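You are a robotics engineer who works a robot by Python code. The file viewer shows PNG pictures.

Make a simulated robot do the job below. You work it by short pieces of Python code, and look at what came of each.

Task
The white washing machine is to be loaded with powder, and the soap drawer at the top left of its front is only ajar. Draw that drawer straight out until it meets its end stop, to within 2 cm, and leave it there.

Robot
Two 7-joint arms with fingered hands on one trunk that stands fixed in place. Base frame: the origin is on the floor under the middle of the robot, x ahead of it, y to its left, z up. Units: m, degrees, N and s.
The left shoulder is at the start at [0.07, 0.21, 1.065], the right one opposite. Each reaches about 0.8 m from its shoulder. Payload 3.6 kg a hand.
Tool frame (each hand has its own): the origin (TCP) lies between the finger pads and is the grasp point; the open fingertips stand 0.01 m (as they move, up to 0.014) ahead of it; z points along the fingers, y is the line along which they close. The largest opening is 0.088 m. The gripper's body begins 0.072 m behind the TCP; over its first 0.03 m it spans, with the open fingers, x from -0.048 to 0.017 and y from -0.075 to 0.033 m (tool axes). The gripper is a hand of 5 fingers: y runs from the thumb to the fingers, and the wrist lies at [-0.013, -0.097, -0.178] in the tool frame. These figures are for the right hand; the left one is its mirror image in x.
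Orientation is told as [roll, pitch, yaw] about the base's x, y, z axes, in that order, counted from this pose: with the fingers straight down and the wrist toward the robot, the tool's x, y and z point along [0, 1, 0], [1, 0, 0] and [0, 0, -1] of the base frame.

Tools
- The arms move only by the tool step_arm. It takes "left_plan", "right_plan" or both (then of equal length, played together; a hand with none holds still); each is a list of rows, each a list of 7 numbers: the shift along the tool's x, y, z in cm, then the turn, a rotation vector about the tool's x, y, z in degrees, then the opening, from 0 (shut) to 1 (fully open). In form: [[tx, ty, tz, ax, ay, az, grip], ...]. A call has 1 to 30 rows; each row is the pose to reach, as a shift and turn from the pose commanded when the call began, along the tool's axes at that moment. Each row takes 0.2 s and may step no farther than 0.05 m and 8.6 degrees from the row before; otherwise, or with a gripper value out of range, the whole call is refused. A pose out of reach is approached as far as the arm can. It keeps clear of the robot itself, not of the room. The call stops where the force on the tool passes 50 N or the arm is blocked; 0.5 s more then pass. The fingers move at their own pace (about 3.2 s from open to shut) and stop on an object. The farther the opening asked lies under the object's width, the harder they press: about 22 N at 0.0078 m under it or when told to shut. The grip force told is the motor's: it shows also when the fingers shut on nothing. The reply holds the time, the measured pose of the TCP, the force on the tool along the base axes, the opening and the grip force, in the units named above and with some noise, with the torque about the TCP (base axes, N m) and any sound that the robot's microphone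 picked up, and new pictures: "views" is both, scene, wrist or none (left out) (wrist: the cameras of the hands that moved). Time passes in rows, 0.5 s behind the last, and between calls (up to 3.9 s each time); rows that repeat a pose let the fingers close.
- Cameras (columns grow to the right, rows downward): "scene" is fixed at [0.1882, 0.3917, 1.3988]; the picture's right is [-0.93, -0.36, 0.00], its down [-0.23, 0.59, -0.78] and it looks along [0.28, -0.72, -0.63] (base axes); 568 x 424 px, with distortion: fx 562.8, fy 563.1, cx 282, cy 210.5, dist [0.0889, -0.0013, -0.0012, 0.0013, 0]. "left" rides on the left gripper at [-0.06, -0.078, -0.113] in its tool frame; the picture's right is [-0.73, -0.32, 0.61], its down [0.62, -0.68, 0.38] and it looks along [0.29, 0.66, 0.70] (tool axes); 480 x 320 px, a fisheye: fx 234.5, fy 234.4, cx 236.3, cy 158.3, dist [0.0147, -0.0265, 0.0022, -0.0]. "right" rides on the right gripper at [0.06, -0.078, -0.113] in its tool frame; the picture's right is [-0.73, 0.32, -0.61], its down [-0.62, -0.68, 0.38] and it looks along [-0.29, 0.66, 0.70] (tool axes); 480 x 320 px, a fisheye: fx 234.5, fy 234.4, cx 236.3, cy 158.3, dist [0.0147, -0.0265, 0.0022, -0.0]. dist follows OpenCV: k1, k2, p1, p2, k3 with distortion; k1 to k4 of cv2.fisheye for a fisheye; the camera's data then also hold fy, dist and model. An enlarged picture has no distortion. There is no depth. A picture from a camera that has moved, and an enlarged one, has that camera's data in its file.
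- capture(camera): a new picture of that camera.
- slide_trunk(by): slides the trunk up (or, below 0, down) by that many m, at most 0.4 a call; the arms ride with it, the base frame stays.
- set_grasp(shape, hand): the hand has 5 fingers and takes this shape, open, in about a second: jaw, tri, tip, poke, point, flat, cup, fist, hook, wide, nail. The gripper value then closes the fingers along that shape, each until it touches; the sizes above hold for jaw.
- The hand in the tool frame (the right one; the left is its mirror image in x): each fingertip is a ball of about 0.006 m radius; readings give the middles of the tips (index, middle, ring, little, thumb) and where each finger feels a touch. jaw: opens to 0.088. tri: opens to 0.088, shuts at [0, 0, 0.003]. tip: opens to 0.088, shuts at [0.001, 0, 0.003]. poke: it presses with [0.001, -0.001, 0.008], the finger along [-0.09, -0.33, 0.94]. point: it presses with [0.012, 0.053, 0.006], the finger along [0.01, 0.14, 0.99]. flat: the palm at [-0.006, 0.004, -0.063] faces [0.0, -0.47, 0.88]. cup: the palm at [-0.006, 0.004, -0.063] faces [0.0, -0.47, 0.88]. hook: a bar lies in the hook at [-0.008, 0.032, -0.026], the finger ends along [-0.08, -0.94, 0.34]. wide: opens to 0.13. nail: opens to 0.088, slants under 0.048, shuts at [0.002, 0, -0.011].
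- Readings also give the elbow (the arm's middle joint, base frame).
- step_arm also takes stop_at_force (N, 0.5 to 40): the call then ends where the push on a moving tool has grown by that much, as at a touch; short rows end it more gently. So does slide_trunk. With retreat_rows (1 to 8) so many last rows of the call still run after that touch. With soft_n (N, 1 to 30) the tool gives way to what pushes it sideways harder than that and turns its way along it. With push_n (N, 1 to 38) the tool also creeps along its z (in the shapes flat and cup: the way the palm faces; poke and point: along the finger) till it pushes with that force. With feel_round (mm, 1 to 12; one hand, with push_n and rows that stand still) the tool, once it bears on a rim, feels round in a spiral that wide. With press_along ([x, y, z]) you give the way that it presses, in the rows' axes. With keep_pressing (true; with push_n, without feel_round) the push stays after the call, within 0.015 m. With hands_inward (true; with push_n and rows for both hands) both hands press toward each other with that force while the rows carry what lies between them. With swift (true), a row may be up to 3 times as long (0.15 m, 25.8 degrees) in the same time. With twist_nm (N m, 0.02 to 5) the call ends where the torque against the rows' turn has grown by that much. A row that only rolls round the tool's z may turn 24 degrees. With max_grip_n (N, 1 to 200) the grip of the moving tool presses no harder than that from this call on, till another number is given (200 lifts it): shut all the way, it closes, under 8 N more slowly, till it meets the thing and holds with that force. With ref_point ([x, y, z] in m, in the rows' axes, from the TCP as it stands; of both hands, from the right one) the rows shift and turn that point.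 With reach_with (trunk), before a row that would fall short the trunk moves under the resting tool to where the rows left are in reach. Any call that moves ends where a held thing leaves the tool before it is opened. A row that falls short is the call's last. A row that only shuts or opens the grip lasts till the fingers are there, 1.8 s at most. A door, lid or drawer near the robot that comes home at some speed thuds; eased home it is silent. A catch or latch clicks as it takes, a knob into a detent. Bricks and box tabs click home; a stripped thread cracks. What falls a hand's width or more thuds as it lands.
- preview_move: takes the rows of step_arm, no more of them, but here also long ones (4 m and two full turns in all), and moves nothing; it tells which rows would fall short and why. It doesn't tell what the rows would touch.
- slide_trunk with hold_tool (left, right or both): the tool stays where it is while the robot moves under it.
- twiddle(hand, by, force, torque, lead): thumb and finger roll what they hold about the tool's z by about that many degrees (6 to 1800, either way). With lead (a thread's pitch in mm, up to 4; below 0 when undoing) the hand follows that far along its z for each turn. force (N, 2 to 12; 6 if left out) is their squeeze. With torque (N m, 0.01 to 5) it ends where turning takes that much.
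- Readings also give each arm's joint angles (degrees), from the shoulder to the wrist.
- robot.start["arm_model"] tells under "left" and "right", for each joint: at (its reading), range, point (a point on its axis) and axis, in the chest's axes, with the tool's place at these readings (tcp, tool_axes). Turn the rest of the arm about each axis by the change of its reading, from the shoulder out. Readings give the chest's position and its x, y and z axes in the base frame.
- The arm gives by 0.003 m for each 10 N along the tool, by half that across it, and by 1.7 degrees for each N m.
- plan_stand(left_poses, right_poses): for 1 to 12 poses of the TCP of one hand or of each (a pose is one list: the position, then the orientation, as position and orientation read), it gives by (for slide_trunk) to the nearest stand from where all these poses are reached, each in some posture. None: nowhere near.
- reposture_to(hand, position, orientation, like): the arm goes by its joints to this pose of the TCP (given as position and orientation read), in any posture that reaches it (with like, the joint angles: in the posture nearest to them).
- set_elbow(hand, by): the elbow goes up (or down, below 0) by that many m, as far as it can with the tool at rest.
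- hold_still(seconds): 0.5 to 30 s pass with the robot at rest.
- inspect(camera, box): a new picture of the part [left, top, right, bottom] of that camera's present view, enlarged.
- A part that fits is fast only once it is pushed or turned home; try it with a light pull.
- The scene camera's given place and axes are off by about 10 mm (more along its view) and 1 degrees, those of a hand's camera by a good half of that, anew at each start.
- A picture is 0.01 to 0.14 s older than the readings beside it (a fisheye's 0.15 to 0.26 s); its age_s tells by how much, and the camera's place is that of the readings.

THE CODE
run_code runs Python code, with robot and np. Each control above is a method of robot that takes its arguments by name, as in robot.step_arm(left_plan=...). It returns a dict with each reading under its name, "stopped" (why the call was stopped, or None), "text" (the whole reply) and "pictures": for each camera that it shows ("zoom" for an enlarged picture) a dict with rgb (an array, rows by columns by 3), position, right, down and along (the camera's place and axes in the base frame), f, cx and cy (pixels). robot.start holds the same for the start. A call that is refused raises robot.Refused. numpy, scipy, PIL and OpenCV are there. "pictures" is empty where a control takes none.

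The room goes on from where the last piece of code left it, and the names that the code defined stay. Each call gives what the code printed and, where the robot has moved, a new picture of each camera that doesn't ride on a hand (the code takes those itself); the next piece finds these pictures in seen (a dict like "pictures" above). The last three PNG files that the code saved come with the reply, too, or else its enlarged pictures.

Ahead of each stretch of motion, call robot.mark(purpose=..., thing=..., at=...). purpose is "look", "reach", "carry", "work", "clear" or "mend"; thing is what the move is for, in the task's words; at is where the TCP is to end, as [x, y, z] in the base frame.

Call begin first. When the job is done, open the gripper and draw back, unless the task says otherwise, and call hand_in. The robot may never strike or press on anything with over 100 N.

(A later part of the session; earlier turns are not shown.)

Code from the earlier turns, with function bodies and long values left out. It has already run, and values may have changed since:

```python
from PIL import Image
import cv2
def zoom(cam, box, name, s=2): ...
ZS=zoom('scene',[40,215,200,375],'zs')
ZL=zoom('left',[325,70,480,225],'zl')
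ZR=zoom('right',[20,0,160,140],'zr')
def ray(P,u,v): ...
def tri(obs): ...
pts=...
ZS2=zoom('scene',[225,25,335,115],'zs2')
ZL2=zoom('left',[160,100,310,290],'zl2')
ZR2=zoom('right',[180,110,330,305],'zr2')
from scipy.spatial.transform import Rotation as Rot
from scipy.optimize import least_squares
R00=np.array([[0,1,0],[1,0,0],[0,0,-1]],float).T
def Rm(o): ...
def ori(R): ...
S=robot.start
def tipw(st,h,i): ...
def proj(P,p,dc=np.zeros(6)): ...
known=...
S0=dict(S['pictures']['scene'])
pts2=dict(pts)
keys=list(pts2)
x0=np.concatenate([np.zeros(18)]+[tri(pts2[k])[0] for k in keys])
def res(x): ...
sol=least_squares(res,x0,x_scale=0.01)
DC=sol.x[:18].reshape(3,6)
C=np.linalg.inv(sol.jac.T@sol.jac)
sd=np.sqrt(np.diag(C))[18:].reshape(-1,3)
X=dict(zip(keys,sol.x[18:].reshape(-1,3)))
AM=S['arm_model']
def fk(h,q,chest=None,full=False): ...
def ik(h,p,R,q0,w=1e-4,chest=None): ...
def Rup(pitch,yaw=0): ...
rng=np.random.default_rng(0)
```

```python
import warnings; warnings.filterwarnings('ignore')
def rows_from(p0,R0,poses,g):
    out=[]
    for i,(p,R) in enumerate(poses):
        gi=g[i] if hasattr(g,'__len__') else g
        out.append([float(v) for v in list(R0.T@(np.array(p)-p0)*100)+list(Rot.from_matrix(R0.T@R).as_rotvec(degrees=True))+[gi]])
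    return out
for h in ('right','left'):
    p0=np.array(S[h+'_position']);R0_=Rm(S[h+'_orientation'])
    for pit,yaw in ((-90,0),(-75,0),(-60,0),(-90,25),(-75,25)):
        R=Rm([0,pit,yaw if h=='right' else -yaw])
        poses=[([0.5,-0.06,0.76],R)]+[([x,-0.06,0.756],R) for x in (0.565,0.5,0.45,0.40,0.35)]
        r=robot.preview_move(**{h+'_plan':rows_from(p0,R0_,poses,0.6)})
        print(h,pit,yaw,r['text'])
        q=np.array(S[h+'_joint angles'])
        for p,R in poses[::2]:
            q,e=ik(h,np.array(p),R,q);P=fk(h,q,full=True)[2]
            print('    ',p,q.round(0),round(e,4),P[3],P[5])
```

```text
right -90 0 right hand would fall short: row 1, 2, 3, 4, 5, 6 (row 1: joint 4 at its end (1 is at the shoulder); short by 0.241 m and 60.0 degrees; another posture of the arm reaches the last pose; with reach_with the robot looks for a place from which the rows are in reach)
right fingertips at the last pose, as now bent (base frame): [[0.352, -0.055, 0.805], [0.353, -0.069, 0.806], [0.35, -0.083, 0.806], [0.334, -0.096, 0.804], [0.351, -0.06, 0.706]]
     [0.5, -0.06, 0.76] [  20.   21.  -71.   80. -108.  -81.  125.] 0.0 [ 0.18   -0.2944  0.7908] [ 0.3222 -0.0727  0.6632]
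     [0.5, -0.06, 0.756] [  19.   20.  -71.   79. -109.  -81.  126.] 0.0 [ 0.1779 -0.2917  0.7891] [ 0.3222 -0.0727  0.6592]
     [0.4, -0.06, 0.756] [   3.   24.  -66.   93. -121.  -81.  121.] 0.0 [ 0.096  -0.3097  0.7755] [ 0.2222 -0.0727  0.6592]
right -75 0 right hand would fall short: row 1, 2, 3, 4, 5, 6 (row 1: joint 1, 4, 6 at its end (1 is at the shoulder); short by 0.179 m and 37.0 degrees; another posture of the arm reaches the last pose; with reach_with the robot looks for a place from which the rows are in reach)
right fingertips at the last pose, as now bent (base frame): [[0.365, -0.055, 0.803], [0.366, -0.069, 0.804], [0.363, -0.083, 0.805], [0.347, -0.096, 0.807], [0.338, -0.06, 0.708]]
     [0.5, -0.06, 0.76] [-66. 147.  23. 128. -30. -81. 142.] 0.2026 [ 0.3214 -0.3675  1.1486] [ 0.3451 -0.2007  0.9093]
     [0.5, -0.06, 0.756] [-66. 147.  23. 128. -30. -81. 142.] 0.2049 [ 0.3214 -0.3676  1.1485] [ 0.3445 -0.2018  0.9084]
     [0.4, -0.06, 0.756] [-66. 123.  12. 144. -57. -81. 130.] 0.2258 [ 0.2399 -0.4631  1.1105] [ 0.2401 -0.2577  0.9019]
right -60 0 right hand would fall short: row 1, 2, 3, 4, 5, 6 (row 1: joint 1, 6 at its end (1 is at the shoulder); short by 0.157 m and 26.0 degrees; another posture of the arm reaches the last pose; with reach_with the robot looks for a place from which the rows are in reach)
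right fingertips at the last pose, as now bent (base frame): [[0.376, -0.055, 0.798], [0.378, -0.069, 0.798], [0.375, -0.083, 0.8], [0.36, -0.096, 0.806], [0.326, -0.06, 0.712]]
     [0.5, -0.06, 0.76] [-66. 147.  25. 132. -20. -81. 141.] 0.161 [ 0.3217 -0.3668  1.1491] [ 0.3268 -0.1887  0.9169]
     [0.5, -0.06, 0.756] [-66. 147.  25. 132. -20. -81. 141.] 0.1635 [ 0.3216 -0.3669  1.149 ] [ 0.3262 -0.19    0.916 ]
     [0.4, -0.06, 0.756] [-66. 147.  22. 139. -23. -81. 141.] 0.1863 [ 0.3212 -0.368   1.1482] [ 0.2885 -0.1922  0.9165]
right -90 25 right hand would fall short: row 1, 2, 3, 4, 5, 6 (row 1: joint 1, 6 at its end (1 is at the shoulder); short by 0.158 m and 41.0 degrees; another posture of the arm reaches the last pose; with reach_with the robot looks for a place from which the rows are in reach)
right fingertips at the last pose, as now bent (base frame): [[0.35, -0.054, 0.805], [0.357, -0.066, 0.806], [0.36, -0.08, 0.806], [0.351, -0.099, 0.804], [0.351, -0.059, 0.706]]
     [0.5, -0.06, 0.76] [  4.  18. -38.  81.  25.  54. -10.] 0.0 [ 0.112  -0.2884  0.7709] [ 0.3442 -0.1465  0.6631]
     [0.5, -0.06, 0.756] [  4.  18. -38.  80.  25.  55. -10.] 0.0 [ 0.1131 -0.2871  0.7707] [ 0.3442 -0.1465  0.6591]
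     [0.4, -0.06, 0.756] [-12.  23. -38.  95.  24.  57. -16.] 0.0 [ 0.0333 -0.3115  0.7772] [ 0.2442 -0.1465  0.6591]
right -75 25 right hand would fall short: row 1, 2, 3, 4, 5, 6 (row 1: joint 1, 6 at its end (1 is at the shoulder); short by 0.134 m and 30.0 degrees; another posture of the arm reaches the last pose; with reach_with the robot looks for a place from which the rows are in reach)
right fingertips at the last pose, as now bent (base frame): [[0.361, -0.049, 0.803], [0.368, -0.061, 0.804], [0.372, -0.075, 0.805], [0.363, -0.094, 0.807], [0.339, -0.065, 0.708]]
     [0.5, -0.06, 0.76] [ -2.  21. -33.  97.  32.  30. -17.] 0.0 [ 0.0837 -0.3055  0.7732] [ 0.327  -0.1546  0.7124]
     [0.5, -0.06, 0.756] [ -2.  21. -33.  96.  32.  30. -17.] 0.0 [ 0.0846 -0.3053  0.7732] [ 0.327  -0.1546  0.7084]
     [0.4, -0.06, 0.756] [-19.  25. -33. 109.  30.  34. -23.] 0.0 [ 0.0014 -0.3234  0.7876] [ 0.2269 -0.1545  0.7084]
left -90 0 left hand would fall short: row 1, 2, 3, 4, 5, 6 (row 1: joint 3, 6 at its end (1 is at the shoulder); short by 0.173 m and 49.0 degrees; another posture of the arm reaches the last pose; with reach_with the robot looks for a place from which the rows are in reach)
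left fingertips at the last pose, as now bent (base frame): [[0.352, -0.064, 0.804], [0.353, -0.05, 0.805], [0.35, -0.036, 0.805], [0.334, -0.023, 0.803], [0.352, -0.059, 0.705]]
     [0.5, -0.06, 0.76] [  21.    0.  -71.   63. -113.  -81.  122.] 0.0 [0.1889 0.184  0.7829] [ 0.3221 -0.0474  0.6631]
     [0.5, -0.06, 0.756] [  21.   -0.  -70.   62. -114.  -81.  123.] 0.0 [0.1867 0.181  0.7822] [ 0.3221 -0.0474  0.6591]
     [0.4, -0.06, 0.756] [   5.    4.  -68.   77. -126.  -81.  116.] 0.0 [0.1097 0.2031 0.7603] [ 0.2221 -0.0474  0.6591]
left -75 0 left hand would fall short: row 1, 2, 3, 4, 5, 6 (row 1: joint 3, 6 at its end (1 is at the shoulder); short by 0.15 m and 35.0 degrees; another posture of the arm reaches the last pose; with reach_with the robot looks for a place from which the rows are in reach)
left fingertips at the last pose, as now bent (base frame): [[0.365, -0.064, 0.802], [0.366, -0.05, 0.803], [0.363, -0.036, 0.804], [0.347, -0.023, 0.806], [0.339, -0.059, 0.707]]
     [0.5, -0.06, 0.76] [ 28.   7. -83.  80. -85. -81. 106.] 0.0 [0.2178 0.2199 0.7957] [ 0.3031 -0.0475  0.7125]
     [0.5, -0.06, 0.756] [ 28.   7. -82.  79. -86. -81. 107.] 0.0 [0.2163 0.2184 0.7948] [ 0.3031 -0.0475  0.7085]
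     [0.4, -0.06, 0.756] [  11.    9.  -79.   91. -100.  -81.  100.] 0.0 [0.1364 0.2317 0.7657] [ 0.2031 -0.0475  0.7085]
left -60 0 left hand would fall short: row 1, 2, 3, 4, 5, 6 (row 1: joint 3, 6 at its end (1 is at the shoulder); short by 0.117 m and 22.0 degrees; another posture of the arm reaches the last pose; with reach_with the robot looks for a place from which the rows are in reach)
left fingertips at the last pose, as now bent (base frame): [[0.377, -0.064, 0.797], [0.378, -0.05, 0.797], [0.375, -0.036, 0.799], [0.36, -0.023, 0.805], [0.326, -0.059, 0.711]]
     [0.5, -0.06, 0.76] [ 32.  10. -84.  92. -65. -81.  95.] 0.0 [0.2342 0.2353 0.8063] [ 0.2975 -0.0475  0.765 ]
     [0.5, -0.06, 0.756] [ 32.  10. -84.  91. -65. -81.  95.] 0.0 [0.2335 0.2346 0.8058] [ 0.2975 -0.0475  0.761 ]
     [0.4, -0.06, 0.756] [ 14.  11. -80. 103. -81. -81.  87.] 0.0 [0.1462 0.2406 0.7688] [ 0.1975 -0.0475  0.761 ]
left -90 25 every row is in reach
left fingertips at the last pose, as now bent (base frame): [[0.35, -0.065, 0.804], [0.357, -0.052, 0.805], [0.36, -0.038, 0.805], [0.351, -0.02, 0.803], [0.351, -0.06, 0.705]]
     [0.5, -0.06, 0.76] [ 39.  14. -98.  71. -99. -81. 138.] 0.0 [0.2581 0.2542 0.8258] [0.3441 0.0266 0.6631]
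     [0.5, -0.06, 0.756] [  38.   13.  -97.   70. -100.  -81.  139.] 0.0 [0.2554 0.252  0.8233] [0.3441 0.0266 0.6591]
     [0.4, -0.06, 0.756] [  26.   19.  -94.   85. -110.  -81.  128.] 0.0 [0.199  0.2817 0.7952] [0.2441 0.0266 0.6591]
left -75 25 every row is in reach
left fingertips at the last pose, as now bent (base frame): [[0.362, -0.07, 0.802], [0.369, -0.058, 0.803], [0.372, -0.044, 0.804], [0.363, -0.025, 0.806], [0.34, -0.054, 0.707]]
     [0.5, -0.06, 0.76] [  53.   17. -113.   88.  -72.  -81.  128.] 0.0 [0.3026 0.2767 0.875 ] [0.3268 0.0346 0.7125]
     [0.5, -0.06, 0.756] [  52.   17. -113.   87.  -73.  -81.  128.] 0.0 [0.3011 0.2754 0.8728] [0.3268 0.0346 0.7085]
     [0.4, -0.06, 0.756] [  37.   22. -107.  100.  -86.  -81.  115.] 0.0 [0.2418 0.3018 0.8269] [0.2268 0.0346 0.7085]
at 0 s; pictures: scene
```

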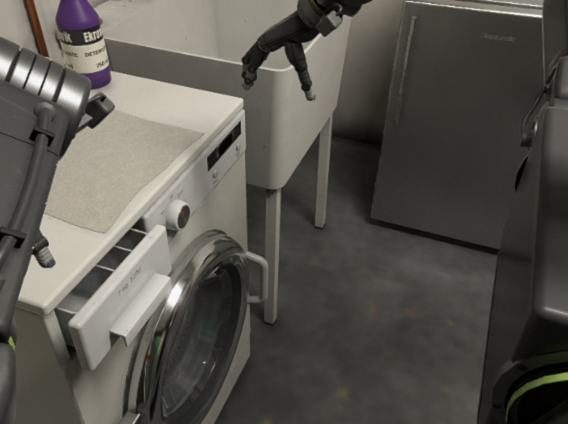

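```python
from scipy.spatial.transform import Slerp
def Rdn(pit,yaw): return Rm([0,pit,yaw])
for h in ('left','right'):
    p0=np.array(S[h+'_position']);R0_=Rm(S[h+'_orientation']);sg=1 if h=='right' else -1
    opts=[('dn',p,y) for p in (-90,-80,-70) for y in (10,15,20,30)] if h=='left' else []
    opts+=[('up',p,y) for p in (-10,0,10,20) for y in (0,10,20)]
    for kind,pit,yaw in opts:
        R=Rdn(pit,sg*yaw) if kind=='dn' else Rup(pit,sg*yaw)
        poses=[]
        if kind=='up':
            Rmid=Rot.from_euler('x',90*sg,degrees=True).as_matrix()@Rdn(-70,0)
            poses.append(([0.48,p0[1]*0.6-0.02,0.93],Rmid))
        poses+=[([0.5,-0.06,0.76],R)]+[([x,-0.06,0.756],R) for x in (0.565,0.5,0.45,0.40,0.35)]
        r=robot.preview_move(**{h+'_plan':rows_from(p0,R0_,poses,0.6)})
        print(h,kind,pit,yaw,r['text'].split('\n')[0][:200])
print(r.keys())
```

```text
left dn -90 10 left hand would fall short: row 1, 2, 3, 4, 5, 6 (row 1: joint 3, 6 at its end (1 is at the shoulder); short by 0.169 m and 48.0 degrees; another posture of the arm reaches the last pose; with reach_w
left dn -90 15 left hand would fall short: row 1, 2, 3, 4, 5, 6 (row 1: joint 3, 6 at its end (1 is at the shoulder); short by 0.167 m and 48.0 degrees; another posture of the arm reaches the last pose; with reach_w
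left dn -90 20 every row is in reach
left dn -90 30 every row is in reach
left dn -80 10 left hand would fall short: row 1, 2, 3, 4, 5, 6 (row 1: joint 3, 6 at its end (1 is at the shoulder); short by 0.155 m and 39.0 degrees; another posture of the arm reaches the last pose; with reach_w
left dn -80 15 left hand would fall short: row 1, 2, 3, 4, 5, 6 (row 1: joint 3, 6 at its end (1 is at the shoulder); short by 0.152 m and 39.0 degrees; another posture of the arm reaches the last pose; with reach_w
left dn -80 20 every row is in reach
left dn -80 30 every row is in reach
left dn -70 10 left hand would fall short: row 1, 2, 3, 4, 5, 6 (row 1: joint 3, 6 at its end (1 is at the shoulder); short by 0.137 m and 31.0 degrees; another posture of the arm reaches the last pose; with reach_w
left dn -70 15 left hand would fall short: row 1, 2, 3, 4, 5, 6 (row 1: joint 3, 6 at its end (1 is at the shoulder); short by 0.134 m and 31.0 degrees; another posture of the arm reaches the last pose; with reach_w
left dn -70 20 every row is in reach
left dn -70 30 every row is in reach
left up -10 0 left hand would fall short: row 1, 2, 7 (row 1: joint 6, 7 at its end (1 is at the shoulder); short by 0.062 m and 47.0 degrees; the last pose is in reach with the trunk moved by 0.05 m; with reach_wi
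left up -10 10 left hand would fall short: row 1, 2, 3, 4, 5, 6, 7 (row 1: joint 6, 7 at its end (1 is at the shoulder); short by 0.062 m and 47.0 degrees; another posture of the arm reaches the last pose; with reac
left up -10 20 left hand would fall short: row 1, 2, 3, 4, 5, 6, 7 (row 1: joint 6, 7 at its end (1 is at the shoulder); short by 0.062 m and 47.0 degrees; the last pose is in reach with the trunk moved by -0.05 m; 
left up 0 0 left hand would fall short: row 1, 2, 6, 7 (row 1: joint 6, 7 at its end (1 is at the shoulder); short by 0.062 m and 47.0 degrees; another posture of the arm reaches the last pose; with reach_with th
left up 0 10 left hand would fall short: row 1, 2, 3, 4, 5, 6, 7 (row 1: joint 6, 7 at its end (1 is at the shoulder); short by 0.062 m and 47.0 degrees; another posture of the arm reaches the last pose; with reac
left up 0 20 left hand would fall short: row 1, 2, 3, 4, 5, 6, 7 (row 1: joint 6, 7 at its end (1 is at the shoulder); short by 0.062 m and 47.0 degrees; another posture of the arm reaches the last pose; with reac
left up 10 0 left hand would fall short: row 1, 2, 5, 6, 7 (row 1: joint 6, 7 at its end (1 is at the shoulder); short by 0.062 m and 47.0 degrees; another posture of the arm reaches the last pose; with reach_with
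left up 10 10 left hand would fall short: row 1, 2, 3, 4, 5, 6, 7 (row 1: joint 6, 7 at its end (1 is at the shoulder); short by 0.062 m and 47.0 degrees; another posture of the arm reaches the last pose; with reac
left up 10 20 left hand would fall short: row 1, 2, 3, 4, 5, 6, 7 (row 1: joint 6, 7 at its end (1 is at the shoulder); short by 0.062 m and 47.0 degrees; another posture of the arm reaches the last pose; with reac
left up 20 0 left hand would fall short: row 1, 2, 3, 4, 5, 6, 7 (row 1: joint 6, 7 at its end (1 is at the shoulder); short by 0.062 m and 47.0 degrees; another posture of the arm reaches the last pose; with reac
left up 20 10 left hand would fall short: row 1, 2, 3, 4, 5, 6, 7 (row 1: joint 6, 7 at its end (1 is at the shoulder); short by 0.062 m and 47.0 degrees; another posture of the arm reaches the last pose; with reac
left up 20 20 left hand would fall short: row 1, 2, 3, 4, 5, 6, 7 (row 1: joint 6, 7 at its end (1 is at the shoulder); short by 0.062 m and 47.0 degrees; another posture of the arm reaches the last pose; with reac
right up -10 0 right hand would fall short: row 1, 2, 3, 4, 5, 6, 7 (row 1: joint 4 at its end (1 is at the shoulder); short by 0.061 m and 50.0 degrees; another posture of the arm reaches the last pose; with reach_
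right up -10 10 right hand would fall short: row 1, 2, 3, 4, 5, 6, 7 (row 1: joint 4 at its end (1 is at the shoulder); short by 0.061 m and 50.0 degrees; another posture of the arm reaches the last pose; with reach_
right up -10 20 right hand would fall short: row 1, 2, 7 (row 1: joint 4 at its end (1 is at the shoulder); short by 0.061 m and 50.0 degrees; another posture of the arm reaches the last pose; with reach_with the rob
right up 0 0 right hand would fall short: row 1, 2, 3, 4, 5, 6, 7 (row 1: joint 4 at its end (1 is at the shoulder); short by 0.061 m and 50.0 degrees; another posture of the arm reaches the last pose; with reach_
right up 0 10 right hand would fall short: row 1, 2, 3, 4, 5, 6, 7 (row 1: joint 4 at its end (1 is at the shoulder); short by 0.061 m and 50.0 degrees; another posture of the arm reaches the last pose; with reach_
right up 0 20 right hand would fall short: row 1, 2 (row 1: joint 4 at its end (1 is at the shoulder); short by 0.061 m and 50.0 degrees; another posture of the arm reaches the last pose; with reach_with the robot 
right up 10 0 right hand would fall short: row 1, 2, 3, 4, 5, 6, 7 (row 1: joint 4 at its end (1 is at the shoulder); short by 0.061 m and 50.0 degrees; another posture of the arm reaches the last pose; with reach_
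right up 10 10 right hand would fall short: row 1, 2, 3, 4, 5, 6, 7 (row 1: joint 4 at its end (1 is at the shoulder); short by 0.061 m and 50.0 degrees; another posture of the arm reaches the last pose; with reach_
right up 10 20 right hand would fall short: row 1, 2 (row 1: joint 4 at its end (1 is at the shoulder); short by 0.061 m and 50.0 degrees; another posture of the arm reaches the last pose; with reach_with the robot 
right up 20 0 right hand would fall short: row 1, 2, 3, 4, 5, 6, 7 (row 1: joint 4 at its end (1 is at the shoulder); short by 0.061 m and 50.0 degrees; another posture of the arm reaches the last pose; with reach_
right up 20 10 right hand would fall short: row 1, 2, 3, 4, 5, 6, 7 (row 1: joint 4 at its end (1 is at the shoulder); short by 0.061 m and 50.0 degrees; another posture of the arm reaches the last pose; with reach_
right up 20 20 right hand would fall short: row 1, 2 (row 1: joint 4 at its end (1 is at the shoulder); short by 0.061 m and 50.0 degrees; another posture of the arm reaches the last pose; with reach_with the robot 
dict_keys(['stopped', 'text', 'right hand would fall short', 'right fingertips at the last pose, as now bent (base frame)', 'pictures'])
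at 0 s; pictures: scene
```

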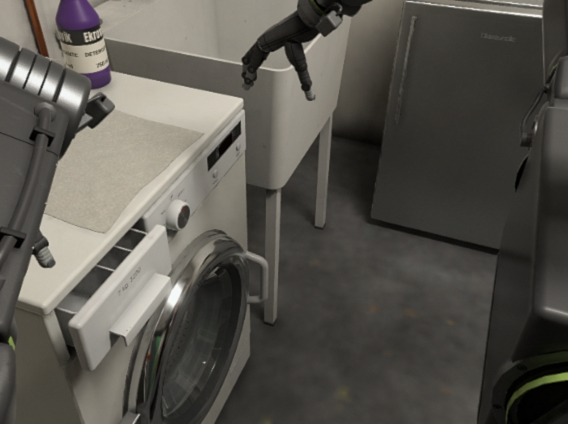

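```python
def bez(P,t):
    P=[np.array(p,float) for p in P]
    while len(P)>1: P=[(1-t)*a+t*b for a,b in zip(P,P[1:])]
    return P[0]
def ease(n):
    t=np.arange(1,n+1)/n
    return 0.5*t+0.5*(3*t**2-2*t**3)
def boxd(p,lo,hi): return np.linalg.norm(np.maximum(0,np.maximum(np.array(lo)-p,p-np.array(hi))))
OBS=[([0.62,-0.55,0],[1.2,0.05,0.85]),([0.582,-0.167,0.728],[0.63,0.047,0.828]),([0.557,-0.12,0.745],[0.582,0.001,0.768]),([0.56,-0.5,0.15],[0.63,0.0,0.68])]
HP=np.array([[x,y,z] for x in (-0.02,0.048) for y in (-0.057,0.062) for z in (-0.109,0.012)]+[[-0.06,-0.078,-0.113],[0.013,-0.097,-0.178]])
p0=np.array(S['left_position']);R0_=Rm(S['left_orientation'])
def approach(pit,yaw,pre,n=16):
    sl=Slerp([0,1],Rot.from_matrix([R0_,Rdn(pit,yaw)]))
    return [(bez([p0,[0.50,0.06,0.84],pre],t),sl(t).as_matrix()) for t in ease(n)]
for pit,yaw in ((-90,-15),(-90,-20),(-85,-10),(-85,-15),(-85,-20),(-85,-25),(-80,-20)):
    A=approach(pit,yaw,[0.51,-0.045,0.757])
    R=Rdn(pit,yaw)
    poses=A+[([x,-0.062,0.756],R) for x in (0.565,0.5,0.45,0.40,0.35,0.30,0.27)]
    r=robot.preview_move(left_plan=rows_from(p0,R0_,poses,0.6))
    print(pit,yaw,r['text'].split('\n')[0], min(boxd(p+R@h,*o) for p,R in A for h in HP for o in OBS))
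A=approach(-85,-20,[0.51,-0.045,0.757]);R=Rdn(-85,-20)
q=np.array(S['left_joint angles'])
for p,R in A+[([x,-0.062,0.756],R) for x in (0.565,0.5,0.45,0.40,0.35,0.30)]:
    q,e=ik('left',np.array(p),R,q,w=1e-3);P=fk('left',q,full=True)[2]
    print(np.array(p),q.round(0),round(e,4),P[3],P[5])
```

```text
-90 -15 left hand would fall short: row 8, 9, 10, 11, 12, 13, 14, 15, 16, 17, 18, 19, 20, 21, 22, 23 (row 8: joint 3, 6 at its end (1 is at the shoulder); short by 0.021 m and 6.0 degrees; another posture of the arm reaches the last pose; with reach_with the robot looks for a place from which the rows are in reach) 0.03279100724091629
-90 -20 every row is in reach 0.029959803599233576
-85 -10 left hand would fall short: row 8, 9, 10, 11, 12, 13, 14, 15, 16, 17, 18, 19, 20, 21, 22, 23 (row 8: joint 3, 6 at its end (1 is at the shoulder); short by 0.017 m and 5.0 degrees; another posture of the arm reaches the last pose; with reach_with the robot looks for a place from which the rows are in reach) 0.03637178830341946
-85 -15 left hand would fall short: row 8, 9, 10, 11, 12, 13, 14, 15, 16, 17, 18, 19, 20, 21, 22, 23 (row 8: joint 6 at its end (1 is at the shoulder); short by 0.02 m and 5.0 degrees; another posture of the arm reaches the last pose; with reach_with the robot looks for a place from which the rows are in reach) 0.033460347839438936
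-85 -20 every row is in reach 0.030724212379782942
-85 -25 every row is in reach 0.028177872267075448
-80 -20 every row is in reach 0.02660154291816165
[0.5687 0.1042 1.0044] [107.  37. -91. 103.  69. -79.  68.] 0.0 [0.3207 0.373  1.1412] [0.4628 0.1196 1.1769]
[0.5622 0.0994 0.9883] [105.  39. -92. 109.  62. -76.  73.] 0.0 [0.318  0.3812 1.1313] [0.4448 0.1183 1.1528]
[0.5549 0.0933 0.9696] [103.  41. -94. 115.  54. -75.  79.] 0.0 [0.3161 0.3882 1.1185] [0.4249 0.1166 1.1237]
[0.5474 0.086  0.9492] [ 99.  42. -96. 120.  43. -74.  85.] 0.0 [0.3156 0.3928 1.1022] [0.4041 0.1141 1.0901]
[0.5399 0.0775 0.9278] [ 95.  42. -98. 125.  30. -75.  91.] 0.0 [0.3167 0.3943 1.0823] [0.3837 0.1109 1.053 ]
[0.5329 0.0679 0.906 ] [  90.   41. -101.  127.   16.  -76.   97.] 0.0 [0.3187 0.3922 1.0591] [0.3648 0.1069 1.013 ]
[0.5265 0.0573 0.8845] [  84.   40. -104.  128.    1.  -78.  102.] 0.0 [0.3209 0.3864 1.0339] [0.3485 0.1019 0.9711]
[0.521  0.0457 0.8636] [  79.   38. -108.  127.  -13.  -80.  106.] 0.0 [0.3227 0.3771 1.0084] [0.3353 0.0958 0.9285]
[0.5165 0.0335 0.8439] [  72.   36. -108.  123.  -28.  -81.  108.] 0.0 [0.3185 0.3678 0.9742] [0.3259 0.0888 0.8862]
[0.5131 0.0208 0.8257] [  65.   34. -108.  118.  -40.  -81.  110.] 0.0 [0.3112 0.3569 0.9421] [0.3203 0.0809 0.8452]
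[0.5108 0.0079 0.8092] [  59.   31. -108.  112.  -52.  -81.  113.] 0.0 [0.3042 0.3433 0.916 ] [0.3183 0.0722 0.8067]
[ 0.5094 -0.0047  0.7946] [  55.   28. -107.  104.  -61.  -81.  117.] 0.0 [0.2967 0.3281 0.8935] [0.3195 0.063  0.7716]
[ 0.5088 -0.0167  0.7821] [  50.   24. -106.   97.  -70.  -81.  121.] 0.0 [0.2886 0.3119 0.8739] [0.3231 0.0538 0.7404]
[ 0.5089 -0.0278  0.7716] [  47.   21. -104.   89.  -78.  -81.  125.] 0.0 [0.2801 0.2955 0.8572] [0.3284 0.0449 0.7139]
[ 0.5094 -0.0373  0.7632] [  43.   18. -102.   82.  -84.  -81.  129.] 0.0 [0.2717 0.2796 0.8434] [0.3343 0.0369 0.6923]
[ 0.51  -0.045  0.757] [ 41.  16. -99.  76. -90. -81. 132.] 0.0 [0.264  0.2654 0.8329] [0.3398 0.0303 0.676 ]
[ 0.565 -0.062  0.756] [ 44.   8. -98.  61. -89. -77. 140.] 0.0 [0.2802 0.2252 0.8411] [0.3948 0.0133 0.675 ]
[ 0.5   -0.062  0.756] [ 39.  13. -99.  75. -91. -81. 130.] 0.0 [0.2596 0.2534 0.8268] [0.3298 0.0133 0.675 ]
[ 0.45  -0.062  0.756] [ 33.  16. -96.  83. -97. -81. 124.] 0.0 [0.2304 0.2686 0.8093] [0.2798 0.0133 0.675 ]
[ 0.4   -0.062  0.756] [  26.   18.  -95.   89. -103.  -81.  119.] 0.0 [0.198  0.2788 0.794 ] [0.2298 0.0133 0.675 ]
[ 0.35  -0.062  0.756] [  18.   19.  -93.   94. -109.  -81.  115.] 0.0 [0.1626 0.2853 0.7816] [0.1798 0.0133 0.675 ]
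[ 0.3   -0.062  0.756] [  11.   20.  -92.   96. -116.  -81.  113.] 0.0 [0.1239 0.2891 0.7728] [0.1298 0.0133 0.675 ]
at 0 s; pictures: scene
```

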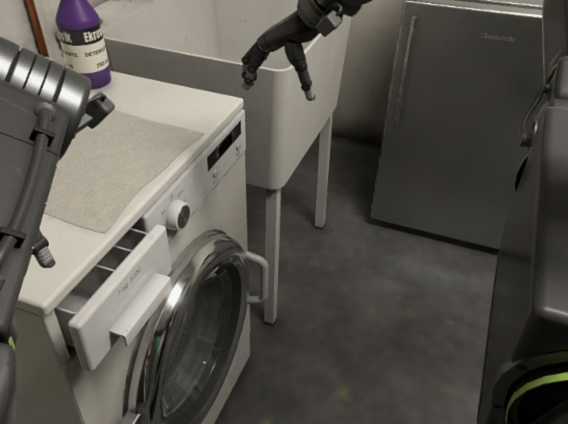

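```python
def approach(pit,yaw,pre,ymid,n=18):
    return [(bez([p0,[0.50,0.06,0.84],pre],t),Rdn(float(bez([0,pit*0.35,pit],t)),float(bez([0,ymid,ymid,yaw],t)))) for t in ease(n)]
for pit,yaw,ymid in ((-90,-15,-12),(-90,-15,-18),(-90,-15,-25),(-90,-12,-25),(-88,-15,-22),(-85,-10,-22),(-95,-15,-25)):
    A=approach(pit,yaw,[0.515,-0.048,0.757],ymid)
    R=Rdn(pit,yaw)
    poses=A+[([x,-0.062,0.756],R) for x in (0.565,0.5,0.45,0.40,0.35,0.30,0.27)]
    r=robot.preview_move(left_plan=rows_from(p0,R0_,poses,0.6))
    st=max(Rot.from_matrix(a[1].T@b[1]).magnitude() for a,b in zip(A,A[1:]))
    print(pit,yaw,ymid,r['text'].split('\n')[0], min(boxd(p+R@h,*o) for p,R in A for h in HP for o in OBS),np.degrees(st))
A=approach(-90,-15,[0.515,-0.048,0.757],-22);R=Rdn(-90,-15)
q=np.array(S['left_joint angles'])
for p,R in A+[([x,-0.062,0.756],R) for x in (0.565,0.5,0.45,0.40,0.35,0.30)]:
    q,e=ik('left',np.array(p),R,q,w=1e-3);P=fk('left',q,full=True)[2]
    print(np.array(p),q.round(0),round(e,4),P[3],P[5],round(min(boxd(p+R@h,*o) for h in HP for o in OBS),3))
```

```text
-90 -15 -12 every row is in reach 0.028989556683014697 6.587694083653742
-90 -15 -18 every row is in reach 0.028989556683014697 6.5676775077584555
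-90 -15 -25 every row is in reach 0.027924187253620645 6.57605097348974
-90 -12 -25 every row is in reach 0.02880642608587924 6.595868345360112
-88 -15 -22 every row is in reach 0.026932111080239834 6.422391631633288
-85 -10 -22 every row is in reach 0.025948607701765967 6.230383682870685
-95 -15 -25 every row is in reach 0.02674983134905249 6.940360355761811
[0.5693 0.1047 1.0061] [107.  37. -91. 102.  70. -79.  65.] 0.0 [0.3211 0.3719 1.1421] [0.4666 0.1209 1.1804] 0.15
[0.5637 0.1005 0.9921] [106.  39. -92. 106.  66. -76.  67.] 0.0 [0.3183 0.3796 1.1339] [0.4538 0.1217 1.1614] 0.138
[0.5575 0.0954 0.9761] [104.  40. -93. 111.  60. -73.  69.] 0.0 [0.3155 0.3874 1.1238] [0.4393 0.1226 1.1388] 0.124
[0.5509 0.0893 0.9585] [101.  42. -94. 116.  53. -70.  73.] 0.0 [0.3129 0.3944 1.1113] [0.4236 0.1235 1.1128] 0.11
[0.5443 0.0822 0.9398] [ 98.  43. -95. 120.  44. -68.  76.] 0.0 [0.3109 0.4001 1.096 ] [0.4075 0.1241 1.0837] 0.097
[0.538  0.0742 0.9206] [ 94.  44. -97. 124.  33. -66.  81.] 0.0 [0.3096 0.4039 1.0775] [0.3914 0.1241 1.0518] 0.086
[0.532  0.0652 0.9012] [ 89.  45. -98. 126.  20. -66.  85.] 0.0 [0.3086 0.4051 1.0555] [0.376  0.1229 1.0175] 0.076
[0.5268 0.0555 0.8821] [  83.   44. -100.  127.    6.  -66.   90.] 0.0 [0.3076 0.4035 1.0309] [0.3619 0.1202 0.9812] 0.068
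[0.5222 0.045  0.8636] [  77.   43. -102.  127.   -8.  -67.   95.] 0.0 [0.3064 0.3984 1.0049] [0.3495 0.1156 0.9433] 0.057
[0.5186 0.0339 0.846 ] [  71.   41. -103.  125.  -23.  -68.  100.] 0.0 [0.3051 0.3897 0.979 ] [0.3393 0.1087 0.9046] 0.049
[0.5158 0.0224 0.8296] [  66.   38. -105.  120.  -36.  -70.  105.] 0.0 [0.3041 0.3771 0.9545] [0.3316 0.0996 0.8658] 0.043
[0.5139 0.0107 0.8145] [  62.   34. -107.  115.  -47.  -73.  110.] 0.0 [0.3035 0.3607 0.9322] [0.3269 0.0884 0.8276] 0.034
[ 0.5128 -0.0009  0.8008] [  59.   30. -109.  108.  -57.  -77.  115.] 0.0 [0.3029 0.341  0.9121] [0.325  0.0754 0.7911] 0.03
[ 0.5125 -0.0122  0.7888] [  55.   26. -109.  100.  -65.  -81.  119.] 0.0 [0.3008 0.3192 0.8931] [0.326  0.0614 0.7571] 0.029
[ 0.5127 -0.0229  0.7783] [  48.   22. -105.   92.  -74.  -81.  121.] 0.0 [0.2849 0.3011 0.8646] [0.3294 0.047  0.7263] 0.031
[ 0.5133 -0.0326  0.7696] [  42.   19. -100.   83.  -84.  -81.  125.] 0.0 [0.2689 0.2807 0.8412] [0.3345 0.0331 0.6996] 0.035
[ 0.5141 -0.0411  0.7624] [ 37.  14. -94.  75. -93. -81. 129.] 0.0 [0.2532 0.259  0.8229] [0.3405 0.0206 0.6774] 0.035
[ 0.515 -0.048  0.757] [  33.   10.  -88.   67. -101.  -81.  133.] 0.0 [0.2389 0.2376 0.8096] [0.3464 0.0102 0.6601] 0.029
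[ 0.565 -0.062  0.756] [  37.    3.  -87.   52. -100.  -79.  141.] 0.0 [0.2581 0.1959 0.8223] [ 0.3964 -0.0038  0.6591] 0.0
[ 0.5   -0.062  0.756] [  31.    9.  -88.   68. -103.  -81.  131.] 0.0 [0.2305 0.2298 0.8036] [ 0.3314 -0.0038  0.6591] 0.041
[ 0.45  -0.062  0.756] [  25.   12.  -86.   76. -108.  -81.  125.] 0.0 [0.1997 0.2456 0.7886] [ 0.2814 -0.0038  0.6591] 0.088
[ 0.4   -0.062  0.756] [  18.   14.  -85.   83. -114.  -81.  121.] 0.0 [0.1655 0.2561 0.7765] [ 0.2314 -0.0038  0.6591] 0.137
[ 0.35  -0.062  0.756] [  10.   15.  -83.   87. -120.  -81.  118.] 0.0 [0.1277 0.2626 0.7677] [ 0.1814 -0.0038  0.6591] 0.187
[ 0.3   -0.062  0.756] [   2.   16.  -82.   90. -128.  -81.  117.] 0.0 [0.0863 0.266  0.7631] [ 0.1314 -0.0038  0.6591] 0.237
at 0 s; pictures: scene
```

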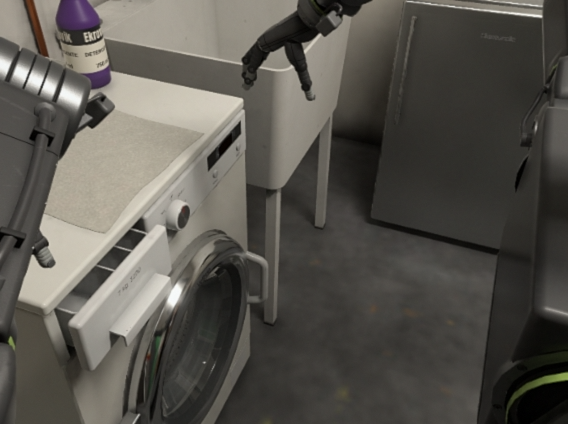

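```python
PIT,YAW=-88,-15
RG=Rdn(PIT,YAW)
pre=np.array([0.518,-0.051,0.756])
A=approach(PIT,YAW,pre,-20)
rows=rows_from(p0,R0_,A,[float(g) for g in np.linspace(0.975,0.55,len(A))])
pv=robot.preview_move(left_plan=rows);print(pv['text'])
assert pv['text'].startswith('every row')
robot.mark(purpose='reach',thing='soap drawer handle',at=[0.568,-0.064,0.756])
st=robot.step_arm(left_plan=rows,views='both')
print(st['text'])
cmd_p=pre.copy()
L1=st['pictures']['left'];L1['c']=1
Image.fromarray(L1['rgb']).resize((1440,960),Image.LANCZOS).save('l.png');L1['s']=3
ZS3=zoom('scene',[40,215,240,400],'zs3');ZS3['c']=0
```

```text
every row is in reach
left fingertips at the last pose, as now bent (base frame): [[0.521, -0.056, 0.804], [0.525, -0.042, 0.805], [0.526, -0.028, 0.806], [0.514, -0.011, 0.804], [0.518, -0.05, 0.706]]
time: 5.0
left_position: [0.5188, -0.0498, 0.7558]
left_orientation: [3.8, -87.8, -18.6]
left_contact_force: [0.0, 0.2, 0.4]
left_ft_torque: [-0.02, 0.0, 0.0]
left_gripper_width: 0.0481
left_grip_force: 0.1
left_shape: jaw
left_fingertips: [[-0.0051, 0.03, 0.0036], [0.0084, 0.0302, 0.002], [0.0236, 0.0312, -0.0004], [0.0368, 0.0329, -0.0104], [0.0004, -0.0318, 0.0026]]
left_joint angles: [34.9, 11.3, -90.5, 69.6, -97.0, -80.7, 130.7]
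left_elbow: [0.2459, 0.2431, 0.813]
right_position: [0.4639, -0.3276, 1.0012]
right_orientation: [0.2, 0.1, 0.0]
right_contact_force: [-0.6, -0.5, -0.7]
right_ft_torque: [-0.02, 0.01, -0.01]
right_gripper_width: 0.0879
right_grip_force: 0.2
right_shape: jaw
right_fingertips: [[0.0047, 0.0495, 0.002], [-0.0092, 0.0501, 0.0031], [-0.0225, 0.0498, -0.0008], [-0.036, 0.0481, -0.0164], [-0.0002, -0.0499, 0.0015]]
right_joint angles: [-7.0, 114.1, 16.8, 121.7, 90.0, -56.0, 44.3]
right_elbow: [0.1162, -0.4864, 1.1948]
left joints allow a turn about the tool's z of: [220.0, -70.0]
trunk travel left (down, up): [-0.601, 0.339]
chest position: [0.0023, -0.0018, 1.0653]
chest axes: [[1.0, 0.0, -0.002], [0.0, 1.0, 0.0013], [0.002, -0.0013, 1.0]]
zs3 2.30 times; it has an f, cx and cy of its own {'position': array([0.1882, 0.3917, 1.3988]), 'right': array([-0.9317, -0.3632,  0.    ]), 'down': array([-0.2295,  0.5887, -0.7751]), 'along': array([ 0.2815, -0.7221, -0.6319]), 'f': 1294.1, 'cx': 606.2, 'cy': -10.5, 'age_s': 0.027, 'rgb': (421, 568, 3)}
at 5 s; pictures: scene, l.png, zs3.png
```

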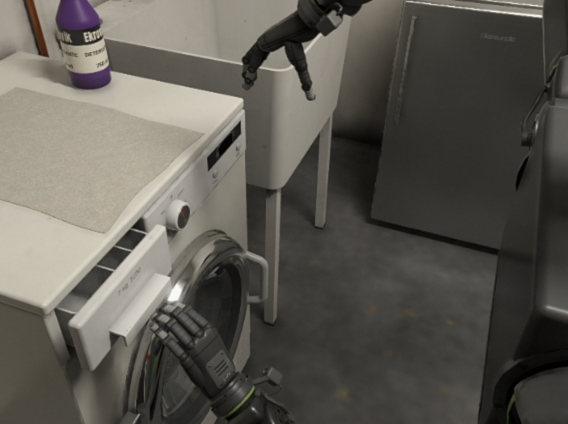

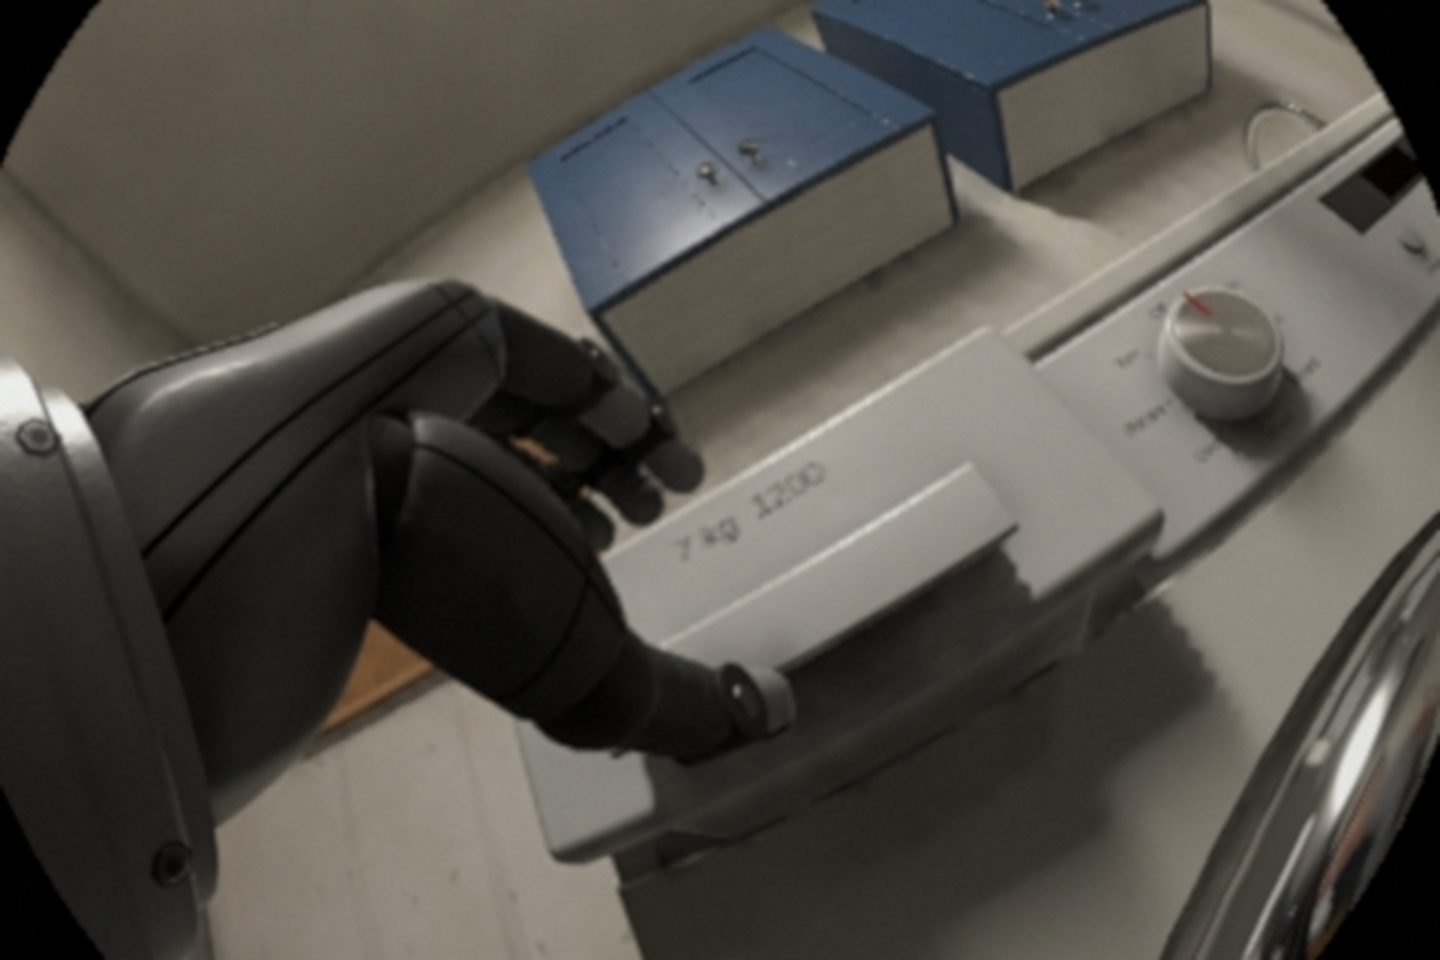

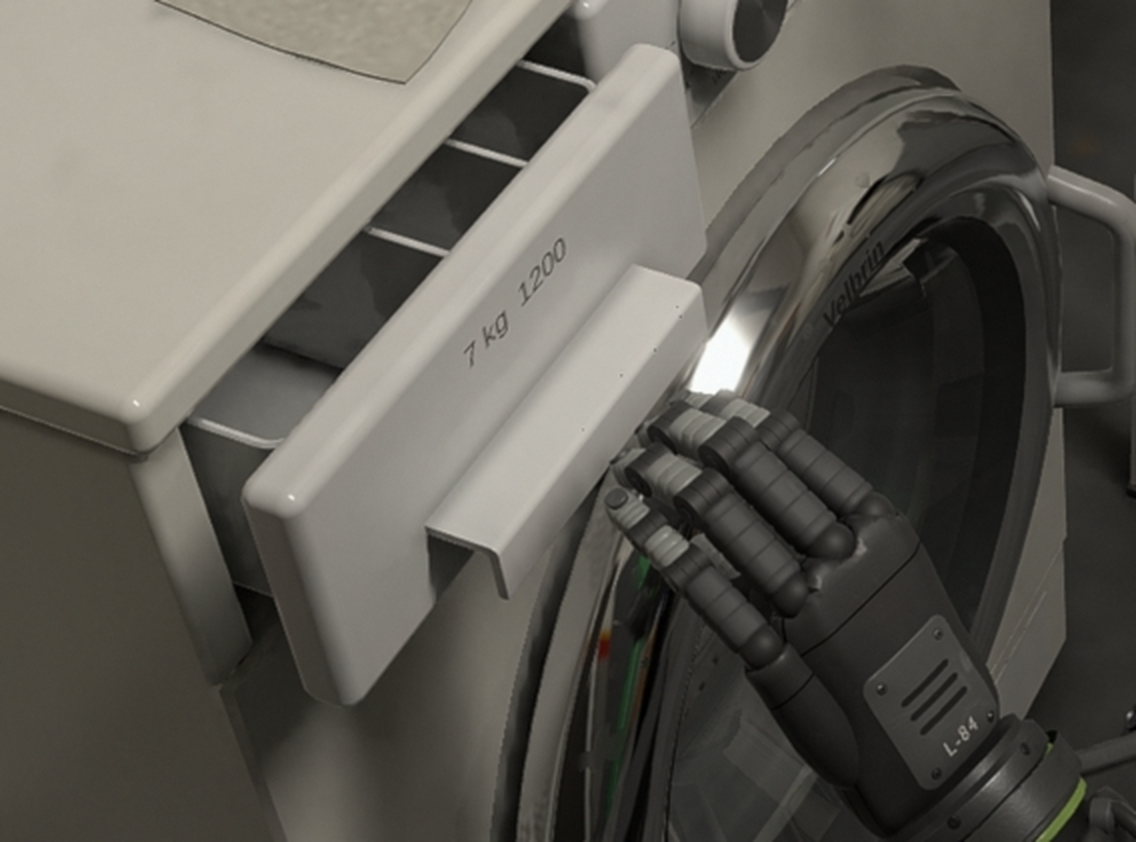

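```python
for k in ('h_out_R','lip_R','front_TR','front_BR','front_BL'): print(k,proj(L1,X[k],DC[1]))
for i in range(5): print(tipw(st,'left',i),proj(ZS3,tipw(st,'left',i),DC[0]),proj(L1,tipw(st,'left',i),DC[1]))
pts2['h_out_R']=pts['h_out_R']+[(L1,968,463)]
pts2['lip_R']=pts['lip_R']+[(L1,1017,525)]
pts2['power']=pts2['power'][:2]+[(L1,1413,240)]
sol=least_squares(res,sol.x,x_scale=0.01)
DC=sol.x[:18].reshape(3,6);print(DC,sol.cost)
C=np.linalg.inv(sol.jac.T@sol.jac);sd=np.sqrt(np.diag(C))[18:].reshape(-1,3)
X=dict(zip(keys,sol.x[18:].reshape(-1,3)))
for k,s in zip(keys,sd): print(k,X[k],s)
def onplane(P,u,v,ax,val):
    def f(w):
        p=np.insert(w,ax,val);return proj(P,p,DC[P['c']])-(u,v)
    o,d=ray(P,u,v);g=o+d*(val-o[ax])/d[ax]
    return np.insert(least_squares(f,np.delete(g,ax)).x,ax,val)
a=onplane(ZS3,135,405,2,0.848);b=onplane(ZS2,207,688,2,0.848);print(a,b,np.degrees(np.arctan2(a[0]-b[0],a[1]-b[1])))
```

```text
h_out_R [972.3824 469.9215]
lip_R [1011.6404  527.2226]
front_TR [989.4834 334.2463]
front_BR [1167.8666  524.5295]
front_BL [557.9014 855.4857]
[ 0.5221 -0.056   0.7856] [689.6326 409.9158] [691.432  475.3328]
[ 0.524  -0.0426  0.7859] [661.3726 438.5205] [647.8056 506.6726]
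[ 0.5256 -0.0273  0.7871] [629.7279 470.6769] [598.8059 537.1922]
[ 0.5194 -0.012   0.7892] [619.7433 509.3821] [534.9734 550.1539]
[ 0.5203 -0.0497  0.7239] [706.5112 555.5943] [767.6142 710.8896]
[[ 0.0029  0.0072  0.0071  0.0077  0.0108 -0.0121]
 [ 0.0005  0.006  -0.0002 -0.0036  0.0022  0.0075]
 [-0.0053  0.0004  0.0063 -0.0104 -0.0021  0.0018]] 17.12441138592473
h_root_L [0.5809 0.0008 0.7675] [0.001  0.001  0.0012]
h_out_L [0.5557 0.0005 0.7673] [0.001  0.0009 0.001 ]
h_root_R [ 0.5808 -0.1188  0.7674] [0.001  0.001  0.0012]
h_out_R [ 0.5566 -0.1187  0.7677] [0.0008 0.0007 0.0008]
lip_L [0.5561 0.0008 0.7452] [0.0011 0.001  0.0013]
lip_R [ 0.5558 -0.1185  0.7451] [0.001  0.0008 0.0008]
front_TL [0.5847 0.0423 0.824 ] [0.0016 0.0014 0.0019]
front_TR [ 0.5849 -0.1633  0.8238] [0.0021 0.0025 0.003 ]
cloth [ 0.6355 -0.0929  0.8513] [0.001  0.0009 0.0011]
topcorner [0.6268 0.0455 0.8492] [0.0017 0.0015 0.0019]
front_BL [0.5834 0.0445 0.7346] [0.002  0.0017 0.0027]
front_BR [ 0.5846 -0.1645  0.7309] [0.0029 0.0032 0.0044]
cloth2 [ 0.6316 -0.3925  0.8514] [0.0016 0.0014 0.0014]
cloth3 [ 1.0506 -0.1036  0.8512] [0.0055 0.0022 0.0015]
backc [1.1648 0.0421 0.8481] [0.012  0.0038 0.0047]
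start [ 0.627  -0.5135  0.7447] [0.0039 0.0049 0.0057]
power [ 0.6184 -0.3993  0.7588] [0.0011 0.0013 0.0014]
[0.628  0.0454 0.848 ] [ 0.6279 -0.5473  0.848 ] 0.007999975865669254
at 5 s; pictures: none, as the robot has not moved
```

```python
G=np.array([0.5652,-0.064,0.757])
fr=[0.2,0.45,0.7,0.88,1.0,1.0,1.0,1.0]
gs=[0.55,0.52,0.49,0.46,0.42,0,0,0]
rows=rows_from(cmd_p,RG,[(cmd_p+(G-cmd_p)*f,RG) for f in fr],gs)
robot.mark(purpose='reach',thing='soap drawer handle',at=[float(v) for v in G])
st=robot.step_arm(left_plan=rows,views='both')
print(st['text']);cmd_p=G.copy();stG=st
for i in range(5): print(tipw(st,'left',i))
ZS4=zoom('scene',[60,240,220,390],'zs4');ZS4['c']=0
ZL4=zoom('left',[160,110,340,270],'zl4');ZL4['c']=1
```

```text
time: 8.2
left_position: [0.5662, -0.0614, 0.7582]
left_orientation: [17.7, -88.1, -32.5]
left_contact_force: [1.6, -0.7, 2.1]
left_mean force: [1.03, -0.66, 2.68]
left_ft_torque: [0.14, -0.32, 0.02]
left_gripper_width: 0.0152
left_grip_force: 22.6
left_shape: jaw
left_fingertips: [[-0.0041, 0.0125, 0.0033], [0.0104, 0.0129, 0.0027], [0.0225, 0.0128, -0.0002], [0.0358, 0.0117, -0.0094], [0.0007, -0.0148, 0.0025]]
left_touch: [[-0.0051, 0.009, 0.0026], [0.0099, 0.0086, 0.0026], [0.0239, 0.0093, 0.0001], [0.0359, 0.0087, -0.0104], [0.0, -0.015, -0.005]]
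left_joint angles: [34.2, 4.4, -80.3, 56.2, -105.1, -73.8, 138.7]
left_elbow: [0.2484, 0.2051, 0.8138]
right_position: [0.4638, -0.3277, 1.0012]
right_orientation: [0.2, 0.1, 0.0]
right_contact_force: [0.5, 0.0, 0.6]
right_mean force: [0.36, 0.0, -0.16]
right_ft_torque: [0.02, 0.02, 0.02]
right_gripper_width: 0.0879
right_grip_force: 0.0
right_shape: jaw
right_fingertips: [[0.0047, 0.0495, 0.002], [-0.0092, 0.0501, 0.0031], [-0.0225, 0.0498, -0.0008], [-0.036, 0.0481, -0.0164], [-0.0002, -0.0499, 0.0015]]
right_joint angles: [-7.0, 114.2, 16.8, 121.7, 90.1, -56.0, 44.4]
right_elbow: [0.1162, -0.4864, 1.1948]
left joints allow a turn about the tool's z of: [80.0, -50.0]
trunk travel left (down, up): [-0.601, 0.339]
chest position: [0.0022, -0.002, 1.0651]
chest axes: [[1.0, 0.0, -0.0019], [0.0, 1.0, 0.0015], [0.0019, -0.0015, 1.0]]
[ 0.5687 -0.0664  0.7705]
[ 0.5718 -0.0523  0.7711]
[ 0.5721 -0.0398  0.7712]
[ 0.5666 -0.0246  0.7706]
[ 0.5684 -0.0611  0.7433]
zs4 2.83 times; it has an f, cx and cy of its own {'position': array([0.1882, 0.3917, 1.3988]), 'right': array([-0.9317, -0.3632,  0.    ]), 'down': array([-0.2295,  0.5887, -0.7751]), 'along': array([ 0.2815, -0.7221, -0.6319]), 'f': 1594.9, 'cx': 681.9, 'cy': -82.9, 'age_s': 0.024, 'rgb': (421, 568, 3)}
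zl4 2.32 times; it has an f, cx and cy of its own {'position': array([ 0.4389, -0.0897,  0.6823]), 'right': array([ 0.393 , -0.8507, -0.3491]), 'down': array([ 0.5109,  0.5177, -0.6863]), 'along': array([0.7646, 0.0913, 0.638 ]), 'f': 544.0, 'cx': 199.1, 'cy': 149.2, 'age_s': 0.192, 'rgb': (480, 480, 3)}
at 8 s; pictures: scene, zs4.png, zl4.png
```

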